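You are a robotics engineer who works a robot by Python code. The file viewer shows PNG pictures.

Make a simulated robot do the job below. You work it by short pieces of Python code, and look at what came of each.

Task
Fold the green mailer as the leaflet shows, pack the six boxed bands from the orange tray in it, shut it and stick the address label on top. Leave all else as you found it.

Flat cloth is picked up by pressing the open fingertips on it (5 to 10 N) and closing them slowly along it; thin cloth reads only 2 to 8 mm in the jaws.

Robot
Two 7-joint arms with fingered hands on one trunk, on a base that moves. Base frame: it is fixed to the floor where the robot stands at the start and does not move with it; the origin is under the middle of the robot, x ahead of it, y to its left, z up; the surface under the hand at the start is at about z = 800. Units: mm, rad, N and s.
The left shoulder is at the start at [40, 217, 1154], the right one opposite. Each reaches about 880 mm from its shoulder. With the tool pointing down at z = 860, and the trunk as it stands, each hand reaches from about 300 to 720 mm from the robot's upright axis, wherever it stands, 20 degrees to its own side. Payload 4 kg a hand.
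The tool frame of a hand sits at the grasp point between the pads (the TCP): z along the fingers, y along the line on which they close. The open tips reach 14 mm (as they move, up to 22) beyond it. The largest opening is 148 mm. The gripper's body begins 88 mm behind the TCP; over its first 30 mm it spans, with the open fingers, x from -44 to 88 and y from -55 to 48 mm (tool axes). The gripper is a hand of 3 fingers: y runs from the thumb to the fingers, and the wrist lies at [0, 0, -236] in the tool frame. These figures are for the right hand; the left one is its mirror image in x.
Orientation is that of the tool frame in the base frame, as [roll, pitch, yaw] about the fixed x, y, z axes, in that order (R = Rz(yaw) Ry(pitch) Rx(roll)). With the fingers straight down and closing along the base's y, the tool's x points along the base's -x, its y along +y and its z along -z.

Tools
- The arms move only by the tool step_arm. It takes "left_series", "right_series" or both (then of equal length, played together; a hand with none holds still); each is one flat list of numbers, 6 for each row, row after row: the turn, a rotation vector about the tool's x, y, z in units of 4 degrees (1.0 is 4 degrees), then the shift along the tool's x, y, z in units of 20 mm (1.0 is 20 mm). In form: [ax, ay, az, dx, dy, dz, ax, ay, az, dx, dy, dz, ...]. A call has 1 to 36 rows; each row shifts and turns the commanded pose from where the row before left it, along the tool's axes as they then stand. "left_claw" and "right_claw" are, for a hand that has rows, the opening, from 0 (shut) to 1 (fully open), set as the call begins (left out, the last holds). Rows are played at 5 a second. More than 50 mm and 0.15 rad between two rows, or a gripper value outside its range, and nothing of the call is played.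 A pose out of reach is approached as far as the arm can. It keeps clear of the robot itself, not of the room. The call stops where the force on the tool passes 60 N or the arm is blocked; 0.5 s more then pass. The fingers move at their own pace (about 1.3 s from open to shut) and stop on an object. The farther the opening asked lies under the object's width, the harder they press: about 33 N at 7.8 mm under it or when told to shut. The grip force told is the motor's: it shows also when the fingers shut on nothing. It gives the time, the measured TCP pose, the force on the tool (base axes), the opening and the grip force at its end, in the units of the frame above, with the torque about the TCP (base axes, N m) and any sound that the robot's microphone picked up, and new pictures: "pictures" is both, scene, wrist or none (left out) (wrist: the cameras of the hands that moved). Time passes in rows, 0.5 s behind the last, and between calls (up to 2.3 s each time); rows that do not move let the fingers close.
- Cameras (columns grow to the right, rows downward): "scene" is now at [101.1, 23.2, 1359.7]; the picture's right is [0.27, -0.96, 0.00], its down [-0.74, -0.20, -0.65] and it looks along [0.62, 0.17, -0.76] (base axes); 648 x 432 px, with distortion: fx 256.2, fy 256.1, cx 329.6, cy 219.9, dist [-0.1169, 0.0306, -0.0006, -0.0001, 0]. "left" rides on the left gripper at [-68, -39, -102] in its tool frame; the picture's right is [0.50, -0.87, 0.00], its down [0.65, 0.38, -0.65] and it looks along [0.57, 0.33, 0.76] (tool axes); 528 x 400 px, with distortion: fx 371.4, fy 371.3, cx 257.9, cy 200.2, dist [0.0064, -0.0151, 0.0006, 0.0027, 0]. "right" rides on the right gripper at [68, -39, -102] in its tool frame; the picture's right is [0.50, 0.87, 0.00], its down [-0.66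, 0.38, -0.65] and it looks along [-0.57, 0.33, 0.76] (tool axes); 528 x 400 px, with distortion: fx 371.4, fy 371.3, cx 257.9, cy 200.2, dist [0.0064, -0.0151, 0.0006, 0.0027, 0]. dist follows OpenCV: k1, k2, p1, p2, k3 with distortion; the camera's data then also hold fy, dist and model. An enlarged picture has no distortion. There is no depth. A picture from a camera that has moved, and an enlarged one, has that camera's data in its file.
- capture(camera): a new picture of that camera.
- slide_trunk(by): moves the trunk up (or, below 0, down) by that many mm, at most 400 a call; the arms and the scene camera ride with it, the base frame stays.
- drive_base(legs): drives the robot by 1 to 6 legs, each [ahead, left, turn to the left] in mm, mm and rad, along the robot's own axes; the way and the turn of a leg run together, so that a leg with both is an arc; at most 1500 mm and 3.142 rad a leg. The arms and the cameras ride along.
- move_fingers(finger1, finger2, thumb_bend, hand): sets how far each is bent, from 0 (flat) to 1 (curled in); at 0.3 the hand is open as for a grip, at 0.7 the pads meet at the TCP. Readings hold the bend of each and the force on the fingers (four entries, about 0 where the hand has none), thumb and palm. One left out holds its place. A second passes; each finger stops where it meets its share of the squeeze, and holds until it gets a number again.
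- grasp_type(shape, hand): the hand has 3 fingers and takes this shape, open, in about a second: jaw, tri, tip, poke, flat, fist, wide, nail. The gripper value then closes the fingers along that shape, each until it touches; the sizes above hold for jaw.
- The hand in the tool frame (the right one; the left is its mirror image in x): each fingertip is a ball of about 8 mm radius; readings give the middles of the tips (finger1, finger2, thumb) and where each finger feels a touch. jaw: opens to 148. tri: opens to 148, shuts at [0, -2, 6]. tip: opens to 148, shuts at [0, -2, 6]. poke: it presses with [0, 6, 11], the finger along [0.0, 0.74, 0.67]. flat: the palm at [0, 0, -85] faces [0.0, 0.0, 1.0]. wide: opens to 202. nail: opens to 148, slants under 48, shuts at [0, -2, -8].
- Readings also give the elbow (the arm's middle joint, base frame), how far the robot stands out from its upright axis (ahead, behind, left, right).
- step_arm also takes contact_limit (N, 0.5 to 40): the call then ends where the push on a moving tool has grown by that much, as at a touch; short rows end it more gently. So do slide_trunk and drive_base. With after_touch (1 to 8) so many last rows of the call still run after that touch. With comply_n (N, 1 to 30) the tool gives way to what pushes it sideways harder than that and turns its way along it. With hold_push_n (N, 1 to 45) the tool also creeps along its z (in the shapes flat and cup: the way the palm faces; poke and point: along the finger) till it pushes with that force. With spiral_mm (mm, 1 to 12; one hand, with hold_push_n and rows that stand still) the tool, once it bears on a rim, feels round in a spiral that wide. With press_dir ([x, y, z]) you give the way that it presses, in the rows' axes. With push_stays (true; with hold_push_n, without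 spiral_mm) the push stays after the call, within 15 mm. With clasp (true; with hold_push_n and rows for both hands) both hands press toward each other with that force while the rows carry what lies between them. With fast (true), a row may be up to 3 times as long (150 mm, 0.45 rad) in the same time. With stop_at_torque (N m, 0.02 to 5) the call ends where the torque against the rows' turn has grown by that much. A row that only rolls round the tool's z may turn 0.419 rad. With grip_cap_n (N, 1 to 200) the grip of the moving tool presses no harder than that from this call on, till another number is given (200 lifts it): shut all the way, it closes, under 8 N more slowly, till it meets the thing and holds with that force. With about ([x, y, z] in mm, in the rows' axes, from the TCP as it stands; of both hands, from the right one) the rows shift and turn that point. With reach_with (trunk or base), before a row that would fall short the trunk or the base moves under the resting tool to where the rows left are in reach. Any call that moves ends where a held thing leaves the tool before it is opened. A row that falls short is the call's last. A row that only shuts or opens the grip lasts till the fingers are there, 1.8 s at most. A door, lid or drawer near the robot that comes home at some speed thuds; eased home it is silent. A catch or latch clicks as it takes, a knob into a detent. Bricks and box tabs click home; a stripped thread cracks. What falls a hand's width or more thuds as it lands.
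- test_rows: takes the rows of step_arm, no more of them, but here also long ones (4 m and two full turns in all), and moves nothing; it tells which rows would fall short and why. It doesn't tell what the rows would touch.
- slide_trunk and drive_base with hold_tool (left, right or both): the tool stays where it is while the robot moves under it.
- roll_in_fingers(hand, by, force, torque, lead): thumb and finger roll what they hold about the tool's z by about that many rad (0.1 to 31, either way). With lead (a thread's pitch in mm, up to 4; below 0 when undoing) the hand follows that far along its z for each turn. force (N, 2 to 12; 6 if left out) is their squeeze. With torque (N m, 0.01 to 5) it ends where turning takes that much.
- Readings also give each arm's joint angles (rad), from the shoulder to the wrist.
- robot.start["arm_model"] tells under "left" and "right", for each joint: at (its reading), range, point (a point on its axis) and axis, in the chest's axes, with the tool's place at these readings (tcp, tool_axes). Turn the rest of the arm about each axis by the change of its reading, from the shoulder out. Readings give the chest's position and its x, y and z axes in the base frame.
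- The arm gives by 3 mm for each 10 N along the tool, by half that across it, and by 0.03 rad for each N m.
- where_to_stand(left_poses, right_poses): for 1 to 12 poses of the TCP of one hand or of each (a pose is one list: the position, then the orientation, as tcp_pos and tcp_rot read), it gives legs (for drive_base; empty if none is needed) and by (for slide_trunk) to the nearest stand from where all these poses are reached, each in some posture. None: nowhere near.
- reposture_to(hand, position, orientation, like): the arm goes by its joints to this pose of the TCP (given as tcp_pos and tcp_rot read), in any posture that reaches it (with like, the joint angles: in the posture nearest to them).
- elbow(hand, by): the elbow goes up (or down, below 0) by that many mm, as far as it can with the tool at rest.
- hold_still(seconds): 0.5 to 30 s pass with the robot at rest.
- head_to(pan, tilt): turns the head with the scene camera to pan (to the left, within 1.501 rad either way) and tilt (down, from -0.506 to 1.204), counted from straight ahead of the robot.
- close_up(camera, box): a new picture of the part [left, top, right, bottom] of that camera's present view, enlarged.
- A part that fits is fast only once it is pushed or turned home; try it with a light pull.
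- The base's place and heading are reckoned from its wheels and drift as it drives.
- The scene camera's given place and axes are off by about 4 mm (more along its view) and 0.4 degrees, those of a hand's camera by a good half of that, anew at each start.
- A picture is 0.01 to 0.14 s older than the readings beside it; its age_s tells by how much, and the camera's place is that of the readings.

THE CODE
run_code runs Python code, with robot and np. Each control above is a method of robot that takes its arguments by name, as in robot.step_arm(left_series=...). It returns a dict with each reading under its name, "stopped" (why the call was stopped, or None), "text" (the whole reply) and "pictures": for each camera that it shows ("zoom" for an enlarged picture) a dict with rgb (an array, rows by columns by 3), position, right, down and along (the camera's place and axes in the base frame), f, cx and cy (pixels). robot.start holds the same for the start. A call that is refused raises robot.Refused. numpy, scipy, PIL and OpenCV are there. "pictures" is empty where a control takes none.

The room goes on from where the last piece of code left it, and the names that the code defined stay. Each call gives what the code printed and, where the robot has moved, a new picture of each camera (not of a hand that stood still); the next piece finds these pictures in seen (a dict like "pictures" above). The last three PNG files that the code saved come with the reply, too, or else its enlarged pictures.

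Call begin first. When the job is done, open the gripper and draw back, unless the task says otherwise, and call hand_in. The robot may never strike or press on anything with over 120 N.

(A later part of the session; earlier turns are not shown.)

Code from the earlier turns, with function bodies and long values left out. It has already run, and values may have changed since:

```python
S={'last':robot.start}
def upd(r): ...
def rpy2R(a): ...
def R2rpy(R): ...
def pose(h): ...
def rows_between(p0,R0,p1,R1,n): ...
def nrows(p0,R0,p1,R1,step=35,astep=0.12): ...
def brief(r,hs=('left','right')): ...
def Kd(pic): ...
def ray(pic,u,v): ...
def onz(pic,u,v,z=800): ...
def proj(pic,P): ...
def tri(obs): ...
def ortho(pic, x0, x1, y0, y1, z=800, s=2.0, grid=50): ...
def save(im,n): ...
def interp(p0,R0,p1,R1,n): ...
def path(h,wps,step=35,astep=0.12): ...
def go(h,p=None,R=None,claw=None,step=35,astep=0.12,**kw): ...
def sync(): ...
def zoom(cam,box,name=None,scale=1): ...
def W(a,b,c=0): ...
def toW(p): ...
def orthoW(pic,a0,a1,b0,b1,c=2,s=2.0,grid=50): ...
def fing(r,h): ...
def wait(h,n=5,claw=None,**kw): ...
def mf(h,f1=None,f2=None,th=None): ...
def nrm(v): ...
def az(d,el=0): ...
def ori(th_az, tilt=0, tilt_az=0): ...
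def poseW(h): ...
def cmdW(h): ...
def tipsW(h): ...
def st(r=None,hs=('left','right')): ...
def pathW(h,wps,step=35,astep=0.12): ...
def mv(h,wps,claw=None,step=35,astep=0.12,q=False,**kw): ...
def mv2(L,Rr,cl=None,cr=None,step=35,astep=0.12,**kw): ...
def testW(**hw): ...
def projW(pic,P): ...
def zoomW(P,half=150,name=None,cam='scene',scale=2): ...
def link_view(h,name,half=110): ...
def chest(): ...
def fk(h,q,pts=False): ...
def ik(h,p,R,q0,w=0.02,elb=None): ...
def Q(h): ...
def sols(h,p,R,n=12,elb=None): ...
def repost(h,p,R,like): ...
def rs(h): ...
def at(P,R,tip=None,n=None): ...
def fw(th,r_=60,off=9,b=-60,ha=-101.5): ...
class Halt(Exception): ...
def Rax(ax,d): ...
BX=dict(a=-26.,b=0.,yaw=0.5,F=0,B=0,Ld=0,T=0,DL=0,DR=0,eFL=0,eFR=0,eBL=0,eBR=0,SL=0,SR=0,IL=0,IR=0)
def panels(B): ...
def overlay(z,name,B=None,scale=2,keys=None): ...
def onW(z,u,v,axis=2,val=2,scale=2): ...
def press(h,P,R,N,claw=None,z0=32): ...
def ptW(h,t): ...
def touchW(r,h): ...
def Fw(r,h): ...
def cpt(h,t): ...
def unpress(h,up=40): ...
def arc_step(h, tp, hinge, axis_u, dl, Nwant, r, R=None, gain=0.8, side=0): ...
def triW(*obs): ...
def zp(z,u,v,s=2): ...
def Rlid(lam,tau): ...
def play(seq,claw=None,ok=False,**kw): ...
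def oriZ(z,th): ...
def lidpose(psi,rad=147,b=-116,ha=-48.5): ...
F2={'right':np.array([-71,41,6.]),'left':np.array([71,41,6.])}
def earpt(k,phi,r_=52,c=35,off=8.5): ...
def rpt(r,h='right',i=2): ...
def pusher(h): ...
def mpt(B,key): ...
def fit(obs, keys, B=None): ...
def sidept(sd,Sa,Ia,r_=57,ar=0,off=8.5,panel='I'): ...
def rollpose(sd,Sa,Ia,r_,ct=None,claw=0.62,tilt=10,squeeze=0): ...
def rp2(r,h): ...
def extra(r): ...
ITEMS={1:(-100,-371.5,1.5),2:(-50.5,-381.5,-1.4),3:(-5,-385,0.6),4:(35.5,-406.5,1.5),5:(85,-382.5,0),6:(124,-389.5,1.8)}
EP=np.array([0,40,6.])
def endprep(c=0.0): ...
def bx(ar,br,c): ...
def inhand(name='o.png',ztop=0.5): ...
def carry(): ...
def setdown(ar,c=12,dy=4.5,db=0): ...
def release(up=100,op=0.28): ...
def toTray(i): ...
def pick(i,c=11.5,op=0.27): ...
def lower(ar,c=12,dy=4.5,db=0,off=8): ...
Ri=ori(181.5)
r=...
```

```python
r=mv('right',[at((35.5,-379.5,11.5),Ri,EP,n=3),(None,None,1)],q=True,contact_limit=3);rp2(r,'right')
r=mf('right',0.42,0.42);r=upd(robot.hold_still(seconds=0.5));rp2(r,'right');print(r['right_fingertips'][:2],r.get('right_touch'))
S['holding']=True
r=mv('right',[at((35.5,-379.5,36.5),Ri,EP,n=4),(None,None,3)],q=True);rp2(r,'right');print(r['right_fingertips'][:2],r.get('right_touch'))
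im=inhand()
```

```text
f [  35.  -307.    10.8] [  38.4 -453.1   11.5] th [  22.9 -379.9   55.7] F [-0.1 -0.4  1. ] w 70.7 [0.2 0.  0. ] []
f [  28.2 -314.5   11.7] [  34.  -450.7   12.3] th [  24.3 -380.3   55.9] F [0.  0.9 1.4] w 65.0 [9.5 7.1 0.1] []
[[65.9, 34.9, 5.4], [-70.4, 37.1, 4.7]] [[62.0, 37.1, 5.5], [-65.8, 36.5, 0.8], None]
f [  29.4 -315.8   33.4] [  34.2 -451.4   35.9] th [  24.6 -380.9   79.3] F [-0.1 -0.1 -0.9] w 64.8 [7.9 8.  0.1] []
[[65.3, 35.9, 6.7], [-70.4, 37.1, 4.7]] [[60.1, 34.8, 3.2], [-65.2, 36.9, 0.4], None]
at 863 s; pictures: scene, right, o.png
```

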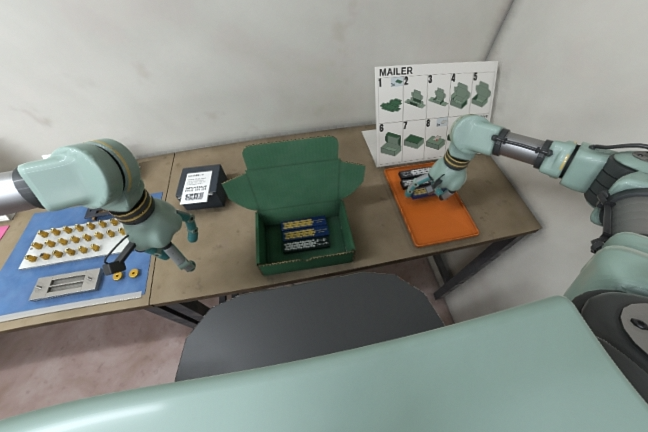

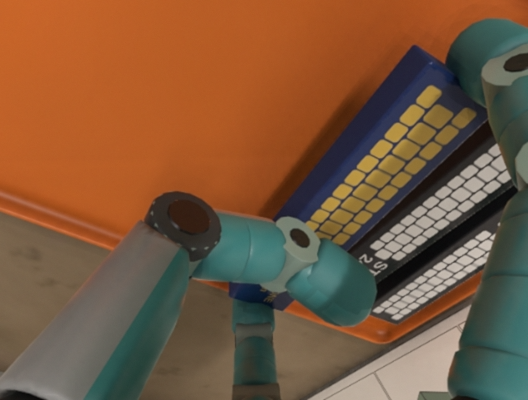

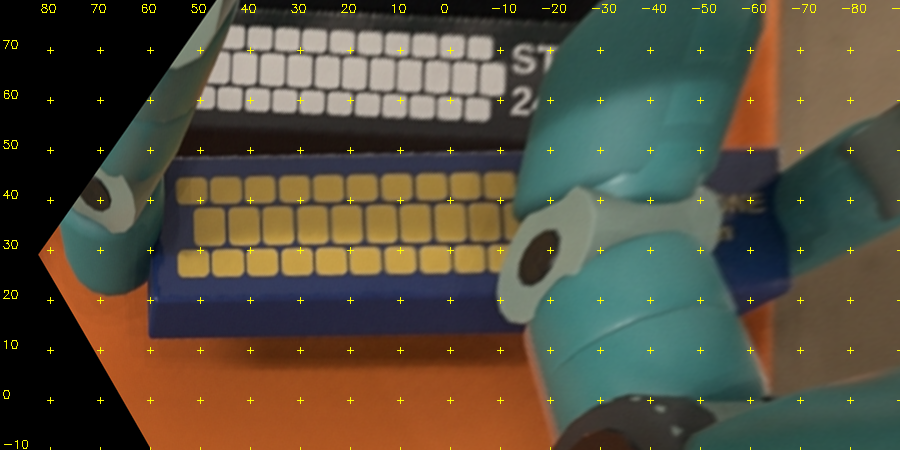

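```python
r=carry();r=lower(52.5,c=26,dy=4.5,db=2);r=setdown(52.5,c=26,dy=4.5,db=2)
T=tipsW('right');print(T)
```

```text
f [-47.6  69.8 109.2] [-50.  -65.9 111.2] th [-55.9   4.9 154.8] F [ 0.1  0.  -1.1] w 64.7 [7.7 7.8 0. ] []
[[65.3, 35.9, 6.7], [-70.4, 37.1, 4.7]] [[59.2, 34.5, 4.4], [-65.3, 37.6, 0.2], None]
f [-8.1 70.9 44.8] [-10.5 -64.8  46.8] th [-16.3   6.   90.4] F [ 0.4  0.1 -1.5] w 64.7 [7.9 7.8 0. ] []
f [-1.1 69.7 40.4] [ -3.5 -66.   42.4] th [-9.3  4.8 86. ] F [-0.8  0.6 -1.4] w 64.7 [7.7 7.8 0. ] []
R tcp [-37.2   6.   29.7] z [-0.0, 0.0, -1.0] F [-0.8 -0.   0.3] w 64.7 ff [7.7, 7.9, 0.1, 0.0] tips [[0.6, 70.3, 23.1], [-2.1, -65.4, 24.8], [-9.6, 4.8, 69.9]] err 0.0
STOPPED stopped in row 14 (right hand): the force on the tool changed by as much as was asked; the commanded pose now lies on the row's line, as far along as the tool got
  > right_touch: [[60.3, 35.3, 3.9], [-65.8, 36.9, 1.1], -]
f [ 0.6 70.3 23.1] [ -2.1 -65.4  24.8] th [-9.6  4.8 69.9] F [-0.8 -0.   0.3] w 64.7 [7.7 7.9 0.1] []
stopped in row 14 (right hand): the force on the tool changed by as much as was asked; the commanded pose now lies on the row's line, as far along as the tool got
[[  0.6  70.3  23.1]
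 [ -2.1 -65.4  24.8]
 [ -9.6   4.8  69.9]]
at 876 s; pictures: scene, right
```

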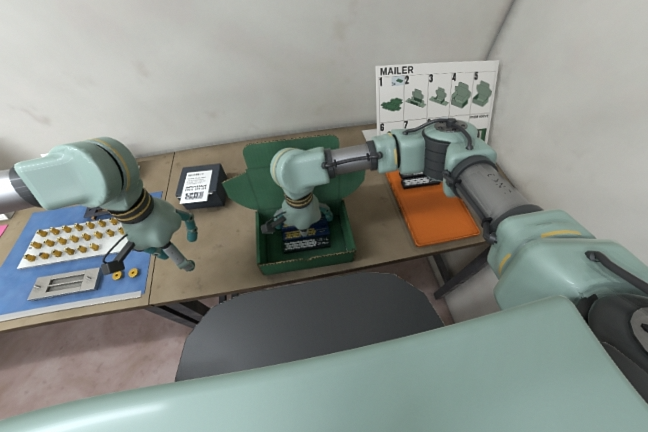

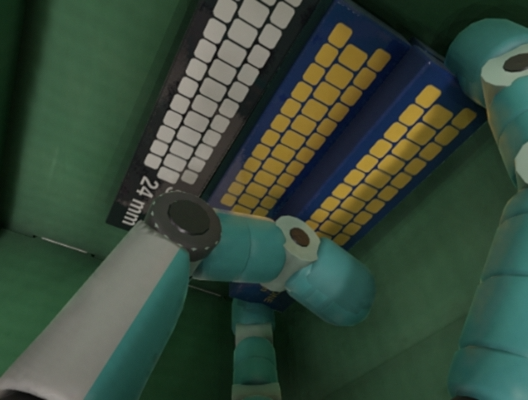

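```python
release()
ITEMS[5]=(84.5,-383.5,-0.3)
r=toTray(5);r=pick(5,c=12);im=inhand()
```

```text
f [ 6.5 77.  23.3] [  2.1 -70.9  23.2] th [-10.3   3.3  70.9] F [-0.1 -0.2  0.2] w 73.6 [0.  0.7 0. ] []
f [  0.5  78.5 123.7] [ -3.  -68.2 123.4] th [-15.3   5.2 170.4] F [-0.4 -1.   0. ] w 73.0 [0.  0.  0.1] []
f [  88.7 -311.9   28. ] [  87.2 -460.1   28.3] th [  71.8 -385.2   74.3] F [ 0.4 -0.1 -0.2] w 73.2 [0.  0.1 0. ] []
f [  89.2 -310.7   15.1] [  87.  -461.    15.8] th [  72.4 -385.6   62.7] F [0.2 0.7 0.6] w 74.4 [0.2 0.1 0.1] []
f [  82.9 -312.5   16.3] [  79.2 -448.4   14.9] th [  70.9 -386.3   61.8] F [ 0.  -0.4 -0.2] w 72.8 [9.1 9.4 0. ] []
[[73.7, 37.4, 3.4], [-62.2, 35.5, 5.4]] [[68.9, 37.3, 0.4], [-55.7, 34.5, 5.2], None]
f [  81.4 -312.3   39.5] [  77.4 -447.2   36.5] th [  69.4 -386.    85. ] F [-0.   0.  -0.9] w 72.9 [9.3 9.3 0. ] []
[[73.7, 37.4, 3.4], [-61.2, 35.2, 7.0]] [[69.0, 36.2, 0.1], [-55.8, 34.7, 6.4], None]
at 894 s; pictures: scene, right, o.png
```

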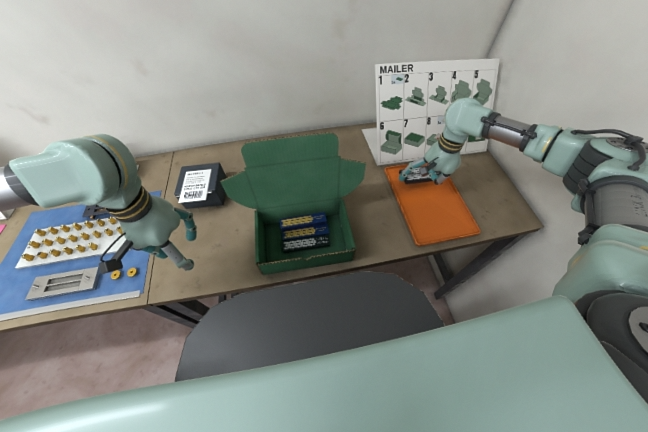

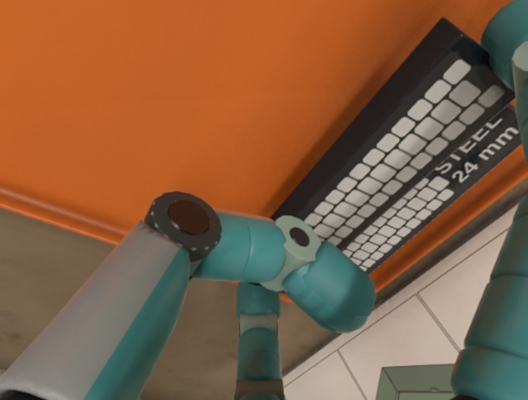

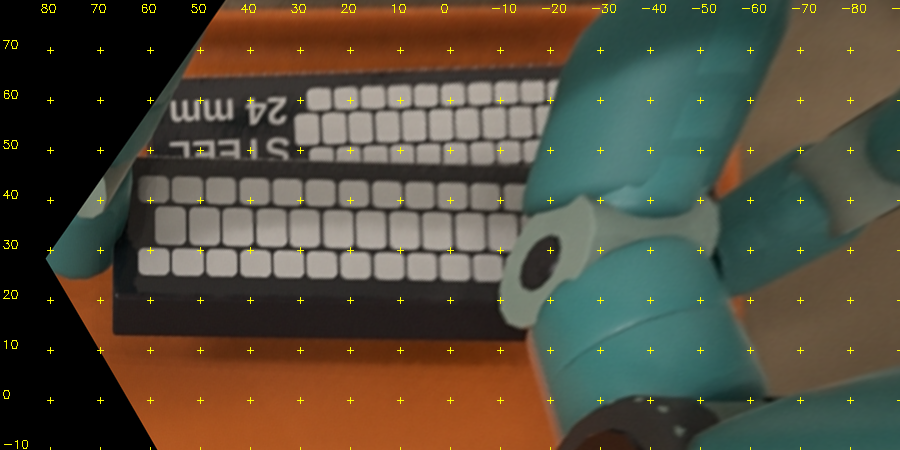

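```python
r=carry();r=lower(21,c=28.5,dy=6,db=-6);r=setdown(21,c=28.5,dy=6,db=-6)
```

```text
f [-45.9  80.8 115.6] [-51.8 -55.8 111.6] th [-58.6   5.1 160.5] F [ 0.   0.4 -0.7] w 72.5 [9.4 9.3 0. ] []
[[75.6, 36.9, 3.2], [-61.2, 35.2, 7.0]] [[69.1, 37.3, -0.3], [-55.6, 36.0, 6.7], None]
f [-35.6  73.4  53.2] [-41.4 -63.3  49.6] th [-48.3  -2.3  98.3] F [ 0.2  0.6 -0.3] w 72.5 [9.4 9.3 0. ] []
f [-27.6  73.   51.2] [-33.3 -63.7  47.4] th [-40.4  -2.6  96.2] F [-0.  -0.2 -1.1] w 72.4 [9.2 9.3 0. ] []
R tcp [-67.6  -0.3  44.4] z [0.0, -0.0, -1.0] F [ 0.4 -0.6 -0.6] w 72.7 ff [9.4, 9.4, 0.0, 0.0] tips [[-27.0, 73.4, 40.2], [-35.4, -62.0, 37.6], [-41.2, -1.5, 86.2]] err 0.0
STOPPED stopped in row 5 (right hand): the force on the tool changed by as much as was asked; the commanded pose now lies on the row's line, as far along as the tool got
  > right_touch: [[69.4, 38.3, -0.4], [-56.4, 34.2, 6.9], -]
f [-27.   73.4  40.2] [-35.4 -62.   37.6] th [-41.2  -1.5  86.2] F [ 0.4 -0.6 -0.6] w 72.7 [9.4 9.4 0. ] []
stopped in row 5 (right hand): the force on the tool changed by as much as was asked; the commanded pose now lies on the row's line, as far along as the tool got
at 906 s; pictures: scene, right
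```

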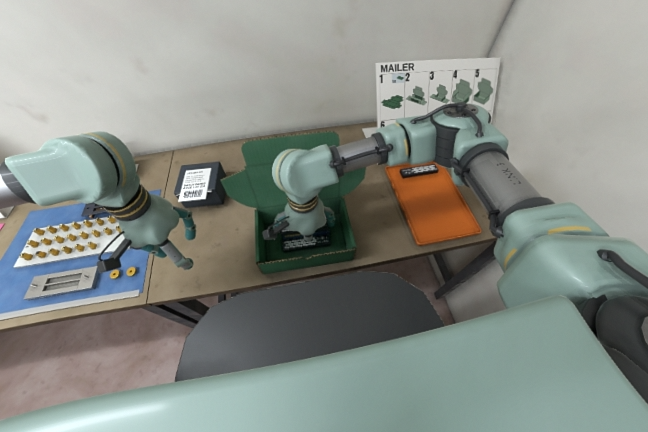

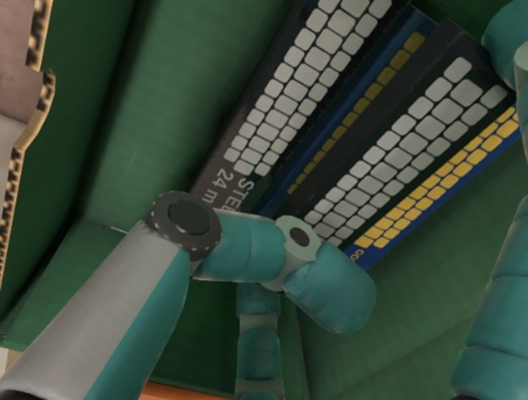

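```python
Rb=ori(180+BX['yaw'])
r=mv('right',[at(bx(21+6-4,-6,42),Rb,EP,n=3),(None,None,2)],q=True);rp2(r,'right')
z=zoomW((-34,5,30),120,'z.png')
r=mv('right',[at(bx(23,-6,33),Rb,EP,n=6),at(bx(23,-6,25),Rb,EP,n=10),(None,None,2)],q=True,contact_limit=1.6);rp2(r,'right')
```

```text
f [-30.7  73.5  45.2] [-39.1 -61.8  42.3] th [-44.9  -1.4  91. ] F [-0.2  0.  -0.8] w 72.7 [9.4 9.4 0. ] []
f [-30.   72.   28.1] [-38.1 -63.3  25.6] th [-44.1  -2.8  74.1] F [-0.2  0.  -0.2] w 72.7 [9.5 9.4 0. ] []
at 911 s; pictures: scene, right, z.png
```

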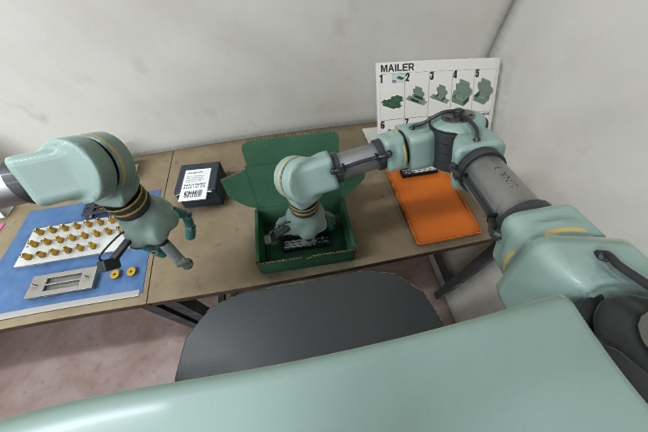

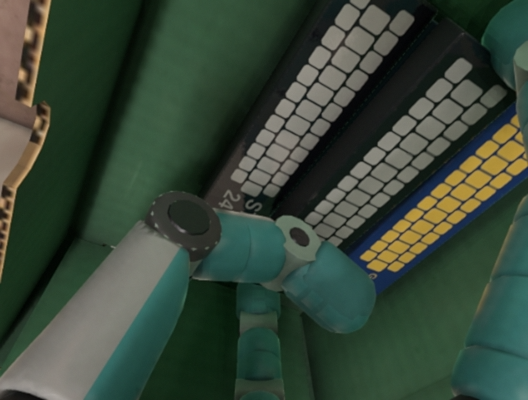

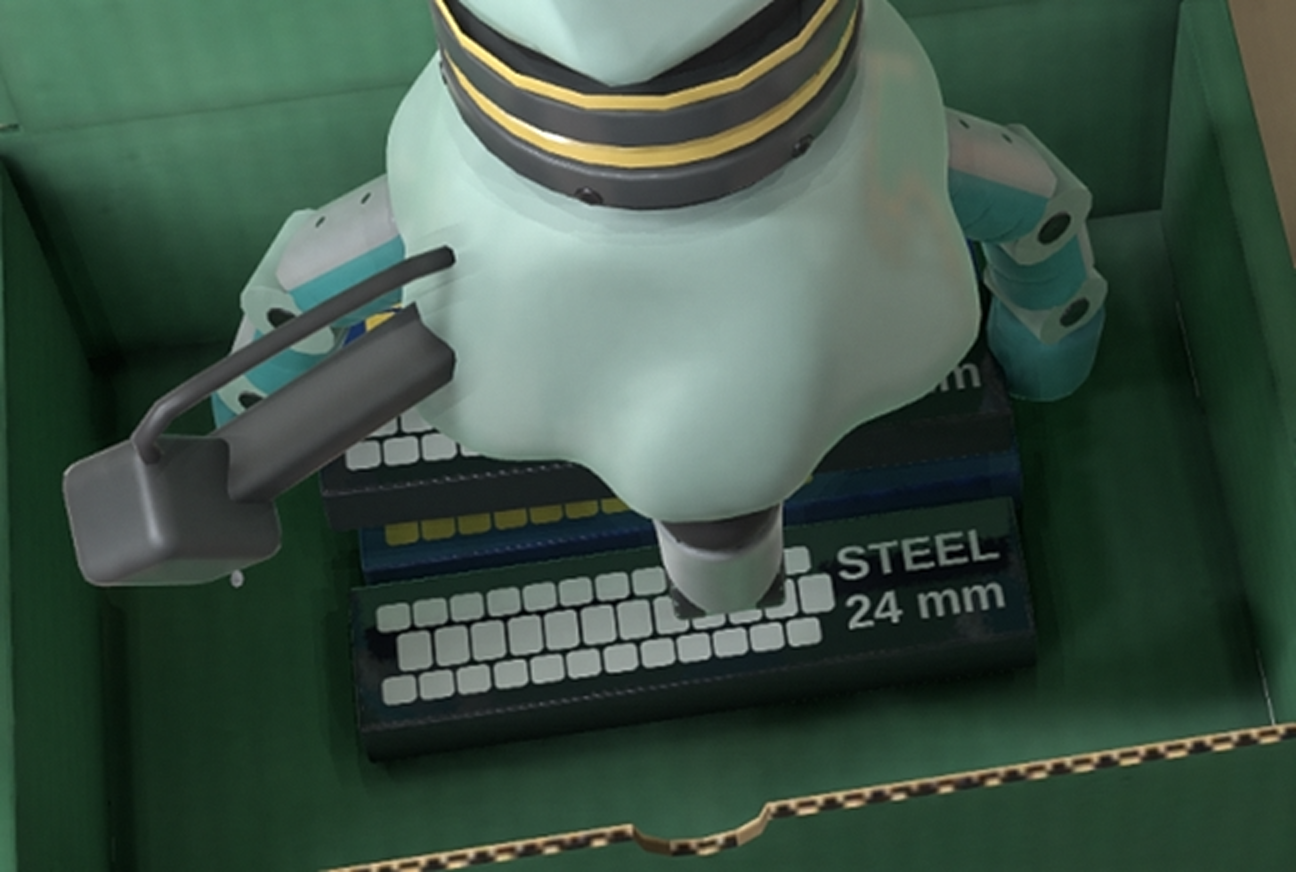

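```python
release(op=0.245)
r=toTray(6)
z=zoomW((-34,5,30),130);save(orthoW(z,-140,40,-120,130,c=30,s=3.5,grid=25),'z.png')
rc=robot.capture(camera='right')['pictures']['right'];save(orthoW(rc,60,180,-490,-290,c=16.5,s=4,grid=25),'o.png')
```

```text
f [-23.4  73.5  29.5] [-28.5 -79.8  29.1] th [-43.6  -2.3  73.5] F [-0.7 -0.2 -0.1] w 75.7 [0.1 0.  0. ] []
f [-30.   73.  129.9] [-35.1 -80.4 129.4] th [-50.2  -2.8 174.7] F [-0.1  0.5 -0.2] w 75.7 [0. 0. 0.] []
at 920 s; pictures: scene, right, z.png, o.png
```

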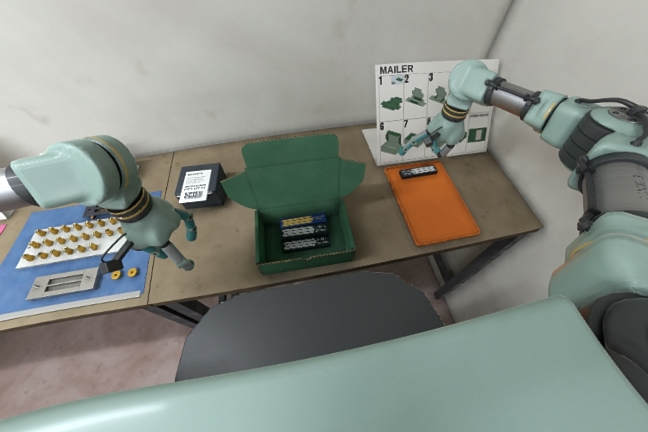

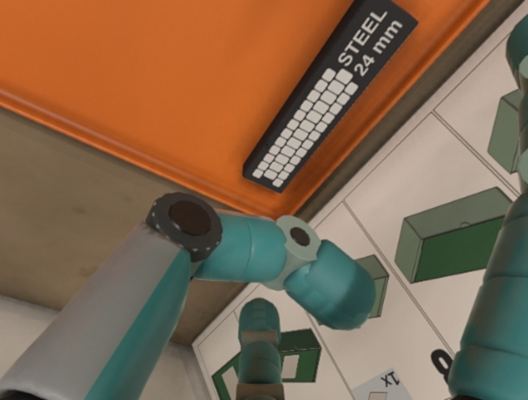

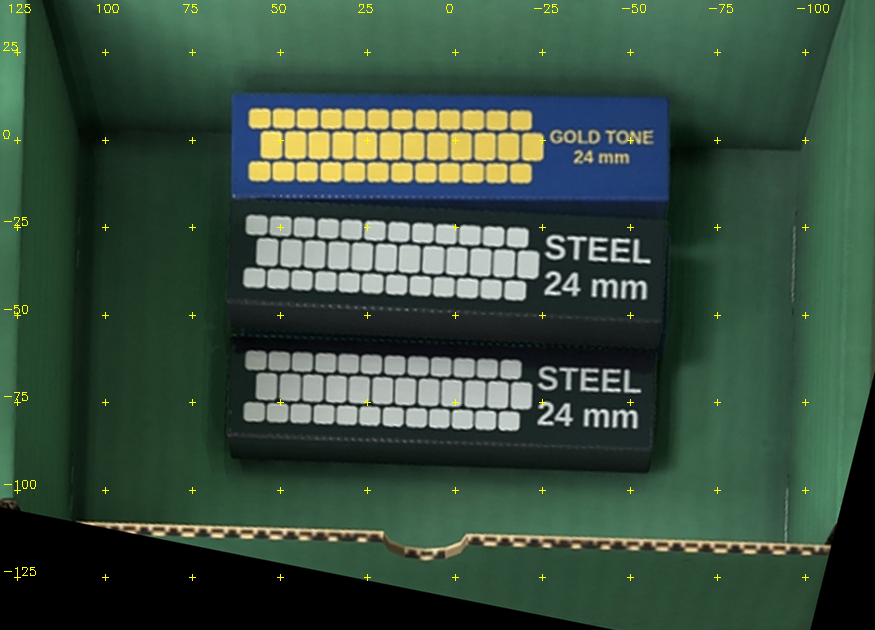

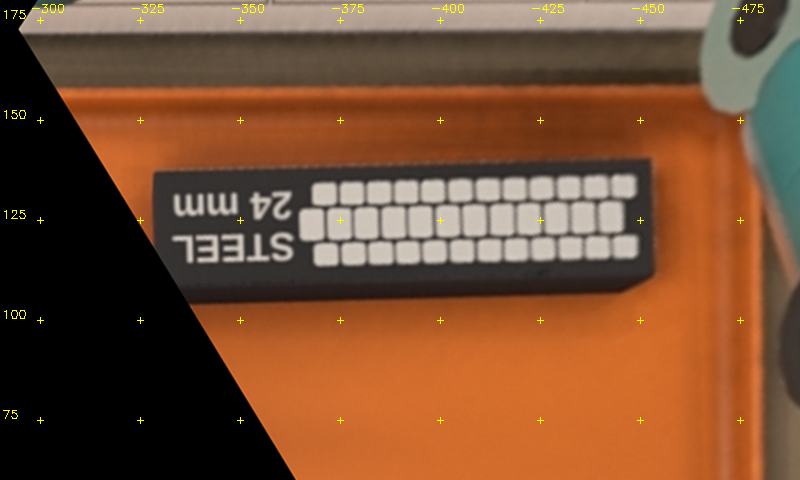

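```python
ITEMS[6]=(124.5,-389,1.6)
r=mf('right',0.33,0.33)
r=pick(6,c=12,op=0.275);im=inhand()
```

```text
f [ 125.4 -316.8   31.7] [ 129.8 -464.    32.4] th [ 113.5 -391.4   77.9] F [ 0.1 -0.  -0.1] w 73.8 [0.  0.1 0. ] []
f [ 125.1 -316.7   16. ] [ 129.5 -463.9   17. ] th [ 110.9 -391.    61.6] F [-0.6 -0.2 -0.7] w 73.7 [0.1 0.  0.1] []
f [ 120.4 -319.1   14.6] [ 123.  -456.5   14.4] th [ 111.3 -390.9   62.1] F [ 0.1 -0.2 -0.2] w 69.3 [6.9 7.  0. ] []
[[71.5, 37.4, 5.6], [-65.9, 36.1, 5.8]] [[64.9, 36.5, 1.4], [-60.1, 36.3, 3.7], None]
f [ 120.7 -318.6   38.4] [ 123.4 -456.    38.2] th [ 111.7 -390.4   85.9] F [ 0.2 -0.1 -0.6] w 69.7 [7.1 7.1 0. ] []
[[71.5, 37.4, 5.6], [-65.9, 36.1, 5.8]] [[64.9, 36.4, 2.5], [-59.5, 35.3, 3.8], None]
at 931 s; pictures: scene, right, o.png
```

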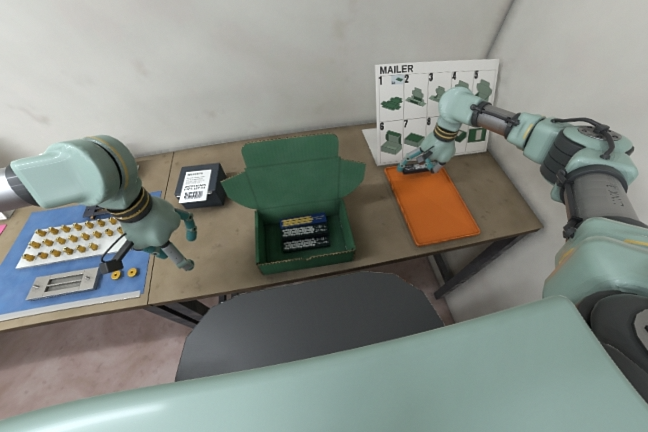

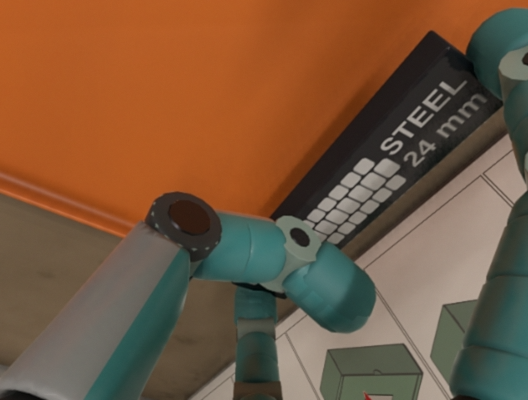

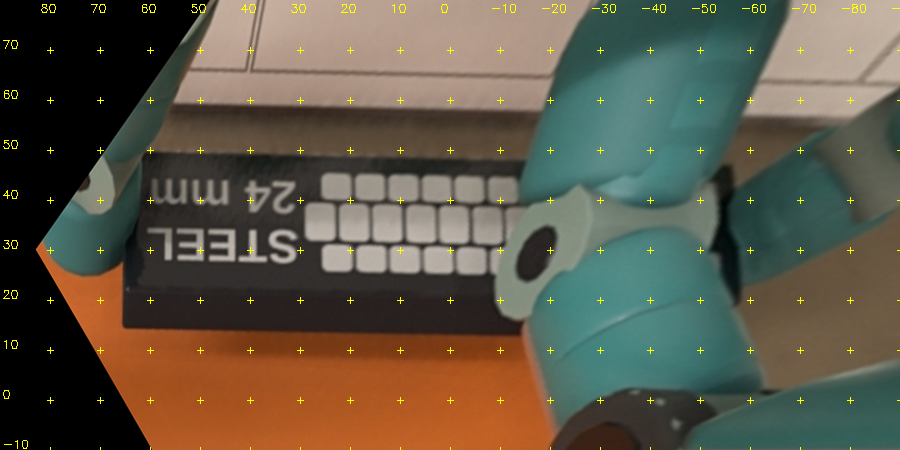

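```python
r=carry()
Rt=ori(180+BX['yaw'],4,180)
r=mv('right',[at(bx(-8.5,-5,112),Rt,EP)],q=True,step=20)
r=mv('right',[at(bx(-8.5,-5,48),Rt,EP,n=8),(None,None,2)],q=True,contact_limit=2.5);rp2(r,'right')
if not r['stopped']:
    r=mv('right',[at(bx(-8.5,-5,33),Rt,EP,n=6),at(bx(-8.5,-5,24),Rt,EP,n=10),(None,None,2)],q=True,contact_limit=1.8);rp2(r,'right');print(r['right_touch'])
```

```text
f [-46.3  75.2 113.4] [-51.2 -62.1 113.1] th [-59.2   4.  160.9] F [-0.1  0.1 -0.9] w 69.8 [7.1 7.1 0. ] []
[[71.5, 37.4, 5.6], [-65.9, 36.1, 5.8]] [[65.1, 37.2, 0.9], [-60.0, 37.1, 4.9], None]
f [-64.2  70.7  48.3] [-69.7 -66.6  49.5] th [-74.   -0.1  97.1] F [-0.1 -0.1 -0.9] w 69.8 [7.1 7.1 0. ] []
R tcp [-100.9    0.1   35.4] z [-0.07, -0.01, -1.0] F [ 2.6 -0.  -0.4] w 71.8 ff [6.7, 7.0, 2.5, 0.0] tips [[-61.8, 70.3, 26.4], [-67.5, -67.0, 27.6], [-75.0, -0.6, 78.1]] err 0.0
STOPPED stopped in row 17 (right hand): the force on the tool changed by as much as was asked; the commanded pose now lies on the row's line, as far along as the tool got
  > right_touch: [[64.7, 37.0, 1.4], [-60.1, 35.2, 4.4], [-2.8, -38.1, -34.1]]
f [-61.8  70.3  26.4] [-67.5 -67.   27.6] th [-75.   -0.6  78.1] F [ 2.6 -0.  -0.4] w 71.8 [6.7 7.  2.5] []
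[[64.7, 37.0, 1.4], [-60.1, 35.2, 4.4], [-2.8, -38.1, -34.1]]
at 944 s; pictures: scene, right
```

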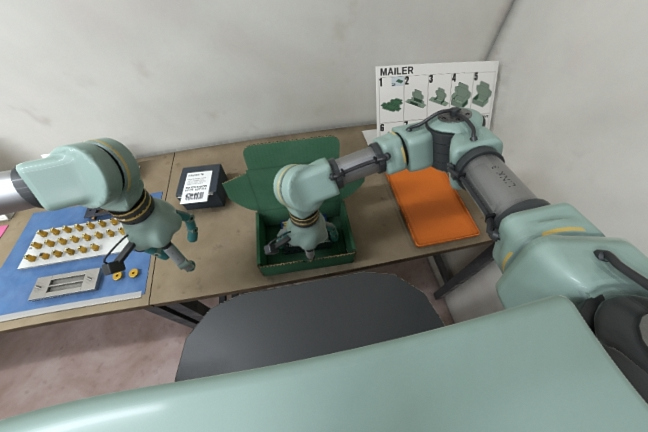

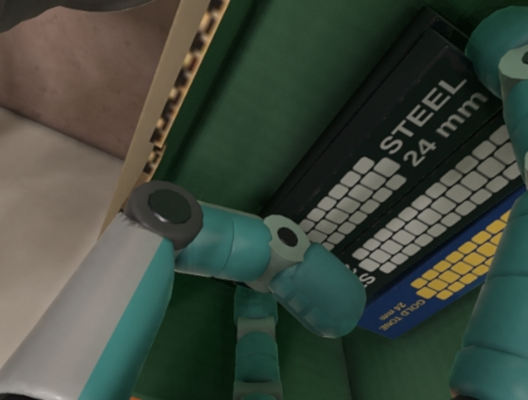

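```python
Rt=ori(180+BX['yaw'],8,180)
r=mv('right',[at(bx(-8,-5,26.5),Rt,EP,n=4),(None,None,2)],q=True);rp2(r,'right');print(r['right_touch'])
release(op=0.26)
r=mv('right',[at(bx(0,-230,130),ori(180),EP)],q=True)
z=zoomW((-54,5,40),150);overlay(z,'z.png')
```

```text
f [-64.6  71.6  26.6] [-70.5 -65.6  27. ] th [-71.1   0.6  75.5] F [ 0.2 -0.3 -0.2] w 70.1 [6.9 7.1 0. ] []
[[65.5, 37.8, 2.2], [-60.2, 36.2, 4.4], None]
f [-58.5  74.9  27.6] [-63.7 -75.   27.9] th [-70.6  -0.4  74.8] F [-0.4 -0.1 -0.3] w 74.9 [0.1 0.  0.1] []
f [-63.8  74.3 128. ] [-69.  -75.6 128.3] th [-75.9  -1.  175.2] F [-0.6  0.1  0.5] w 74.4 [0.  0.  0.1] []
at 953 s; pictures: scene, right, z.png
```

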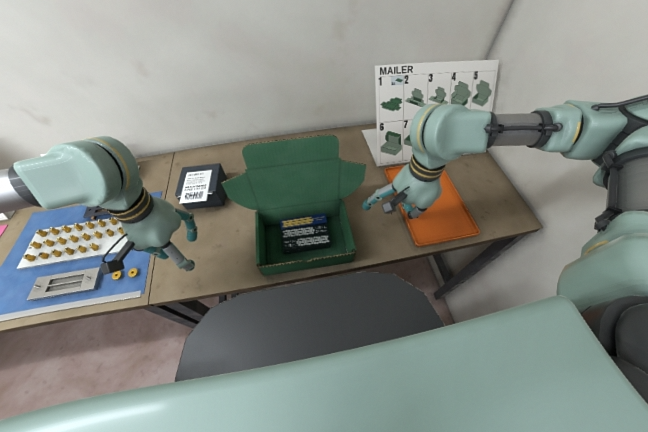

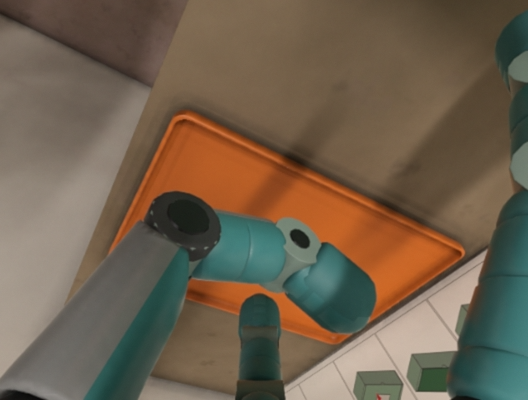

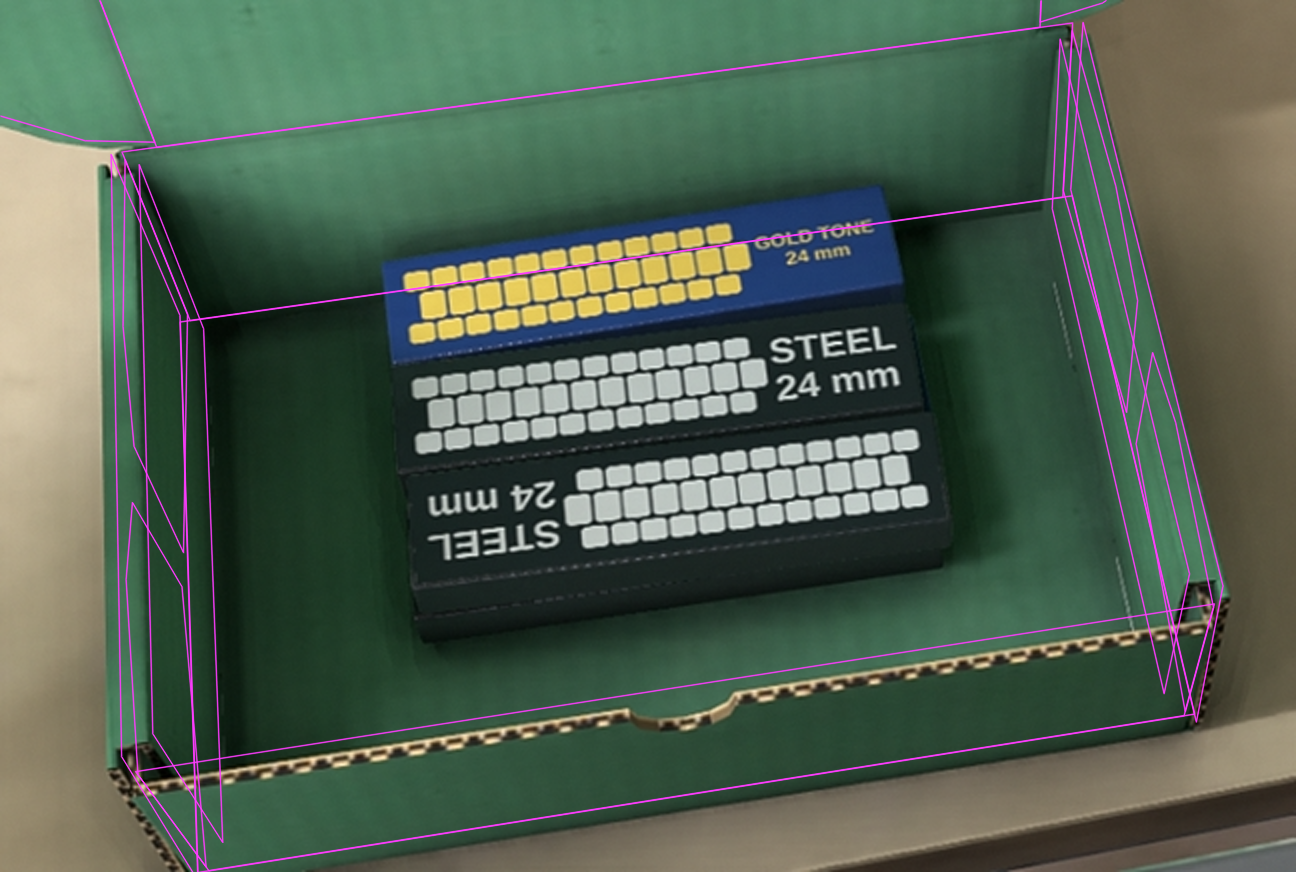

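```python
r=upd(robot.grasp_type(shape='jaw',hand='right'))
r=mv('right',[((-150,-300,130),ori(-90))],claw=0.35,q=True)
z=zoom('scene',[372,108,440,168],'l1.png',2)
z=zoom('scene',[425,105,500,163],'l2.png',2)
z=zoomW((-10,5,130),260);overlay(z,'z.png');ZB=z
```

```text
at 957 s; pictures: scene, right, l1.png, l2.png, z.png
```

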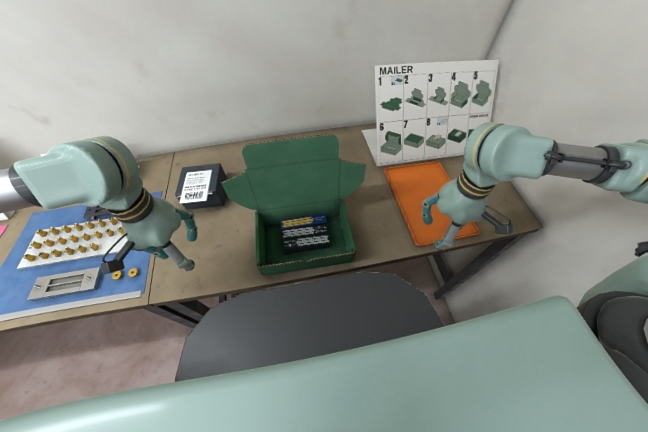

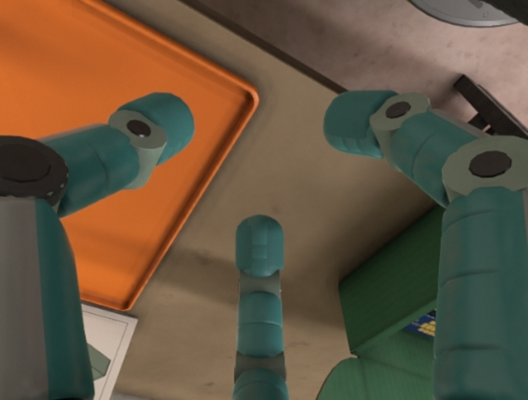

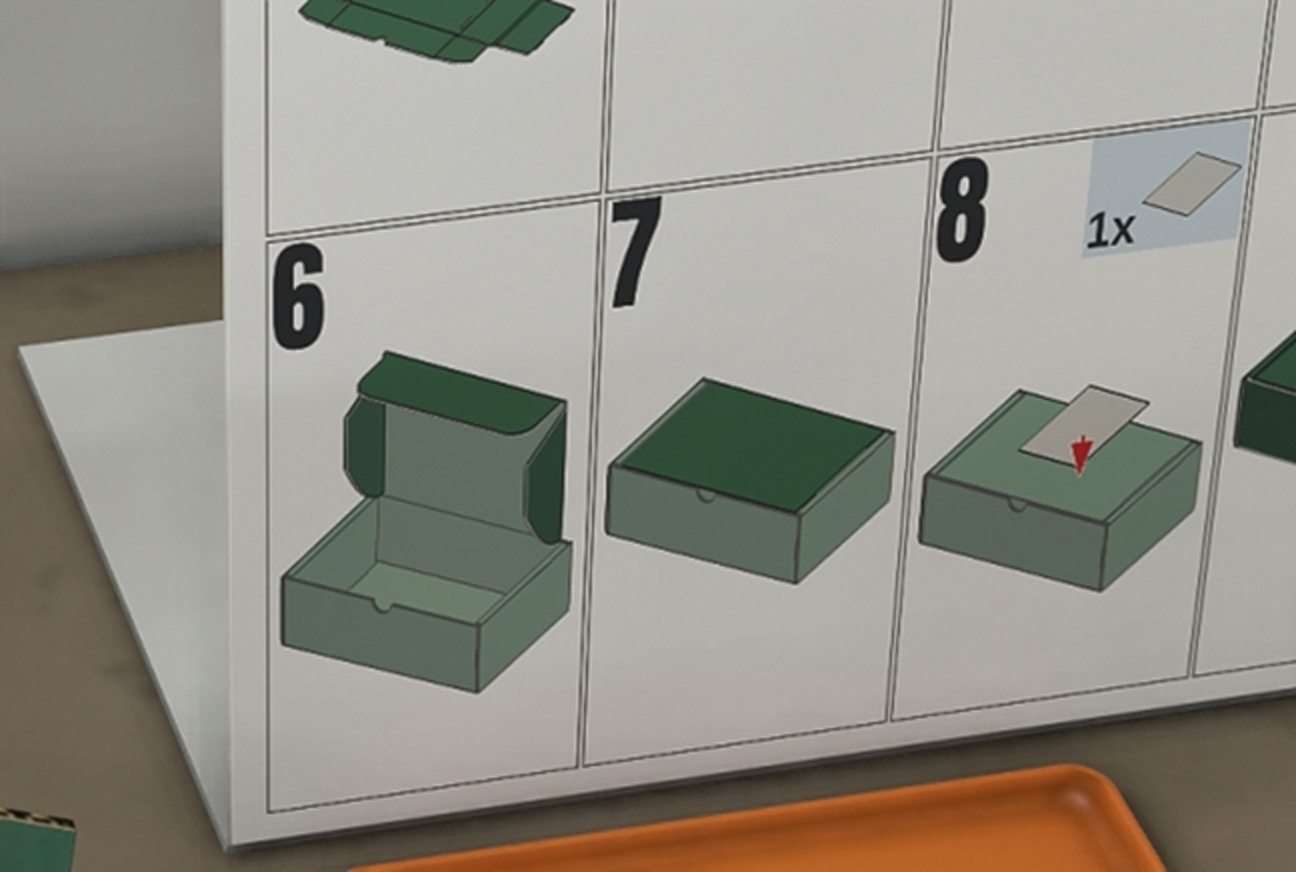

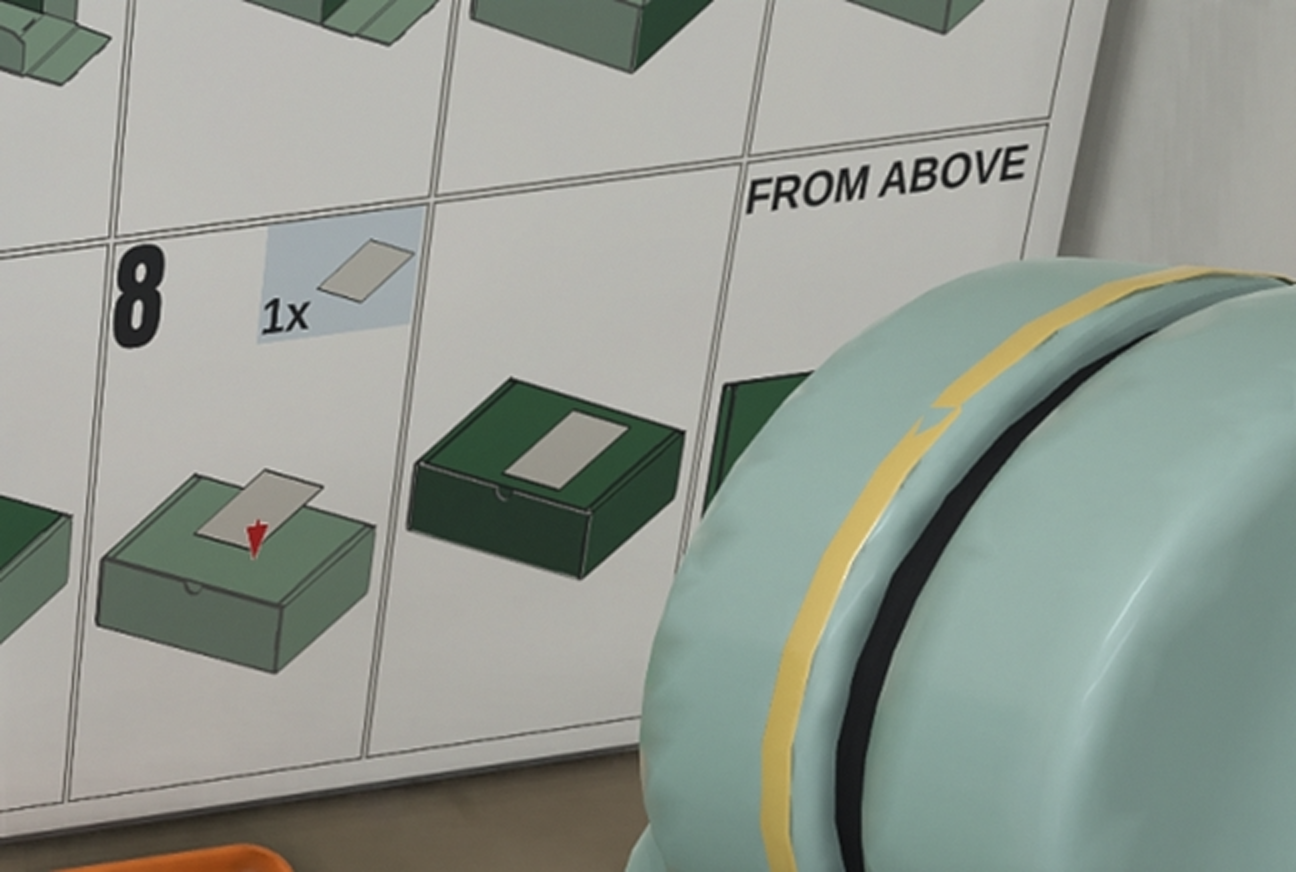

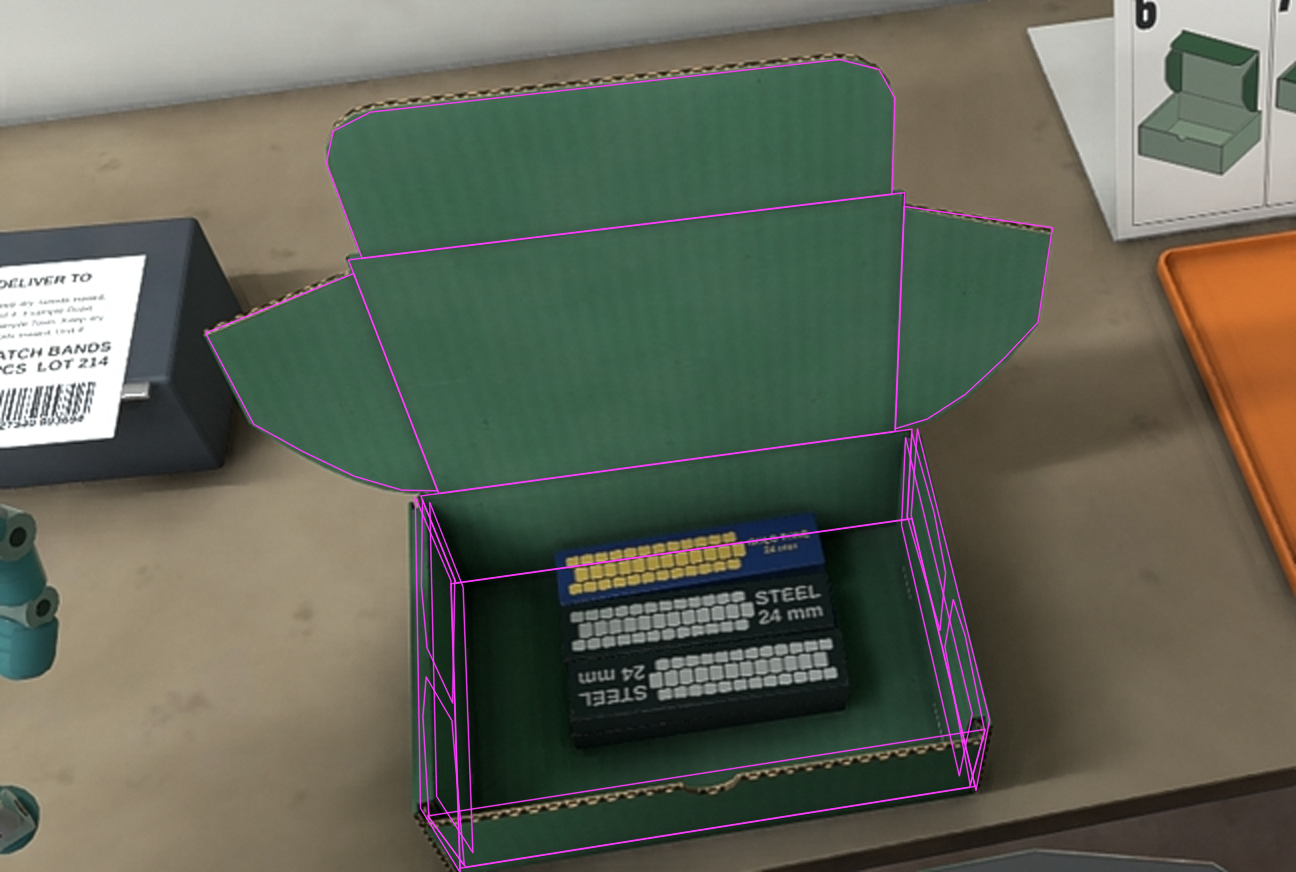

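```python
def FRM(**kw):
    B=dict(BX);B.update(kw);return panels(B)[1]
def onP(k,x,y,off=0,**kw):
    f=FRM(**kw)[k];return f[0]+x*f[1]+y*f[2]+off*f[3]
print(onP('Ld',138,15),onP('T',64,15),onP('DL',48,92,-8.5),onP('DL',48,92,-8.5,DL=125))
r=upd(robot.slide_trunk(by=90));rs('left');rs('right');st()
P=onP('Ld',143,15)
t=testW(right=[((-60,-200,330),ori(-60)),((P[0],P[1],325),ori(BX['yaw'])),(P,None)])
def flapw(h,D,off=-8.5,d=48,u=92,tilt=12):
    s=1 if h=='left' else -1;k='DL' if s>0 else 'DR'
    psi=190+0.8*D
    R=ori(s*(psi+120-360)+BX['yaw'],tilt,s*psi)
    return at(onP(k,d,u,off,**{k:D}),R,F2[h])
w0=flapw('left',0,-25)
t=testW(left=[((-60,300,250),ori(40)),((120,270,250),ori(-50)),(w0[0]+[0,0,70],w0[1]),w0]+[flapw('left',D) for D in (0,30,60,90,125)])
print(S['last']['text'])
```

```text
[ 26.7  17.5 211.4] [ 29.   17.4 282.4] [ 37.8 155.2 165.1] [-16.9  88.2 166.8]
L tcp [-108.9  262.6  249.5] z [-0.0, 0.0, -1.0] F [0.3 0.  0.3] w 52.7 ff [0.0, 0.0, 0.0, 0.0] tips [[-137.7, 245.9, 243.8], [-79.0, 245.4, 242.7], [-109.8, 295.7, 243.7]] err 0.2
R tcp [-149.3 -300.1  220.6] z [0.01, -0.0, -1.0] F [-0.   0.1  0. ] w 50.6 ff [0.0, 0.1, 0.0, 0.0] tips [[-178.3, -283.2, 215.2], [-120.5, -283.3, 214.8], [-148.8, -334.6, 214.2]] err 0.0
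every row is in reach
every row is in reach
t: 960.1
left_tcp_pos: [339.4, 291.4, 1049.5]
left_tcp_rot: [-3.137, 0.002, 0.205]
left_ft_force: [-0.2, 0.4, 0.1]
left_mean force: [0.29, 0.11, 0.3]
left_wrist_torque: [-0.01, 0.02, -0.02]
left_grip_width: 52.7
left_finger_force: 0.1
left_shape: jaw
left_bend: [0.56, 0.56, 0.56]
left_finger forces: [0.0, 0.0, 0.0, 0.0, 0.0, 0.0]
left_fingertips: [[-28.8, 16.8, 5.7], [30.0, 17.1, 6.7], [-1.0, -33.1, 6.0]]
left_joint angles: [1.59, 0.981, -1.702, 2.302, 2.054, -1.785, 0.304]
left_elbow: [186.5, 528.2, 1315.0]
right_tcp_pos: [415.9, -267.5, 1020.6]
right_tcp_rot: [-3.141, 0.005, -2.93]
right_ft_force: [0.0, -0.2, 0.1]
right_mean force: [-0.05, 0.05, 0.03]
right_wrist_torque: [-0.01, 0.03, 0.03]
right_grip_width: 50.6
right_finger_force: 0.0
right_shape: jaw
right_bend: [0.56, 0.56, 0.56]
right_finger forces: [0.0, 0.1, 0.0, 0.0, 0.0, 0.0]
right_fingertips: [[29.0, 17.0, 5.2], [-28.8, 16.7, 5.9], [-0.3, -34.5, 6.4]]
right_joint angles: [1.375, 1.264, -1.569, 2.382, 1.948, -1.792, 0.115]
right_elbow: [319.3, -528.7, 1291.6]
trunk travel left (down, up): [-487.0, 19.0]
robot x, y, heading: [24.2, -21.6, 0.212]
stands out: [435.0, 276.0, 570.0, 620.0]
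chest position: [33.9, -22.5, 1314.7]
chest axes: [[0.978, 0.2084, -0.0034], [-0.2084, 0.978, 0.0003], [0.0034, 0.0004, 1.0]]
head pan, tilt: [-0.201, 0.998]
at 960 s; pictures: scene, right, left
```

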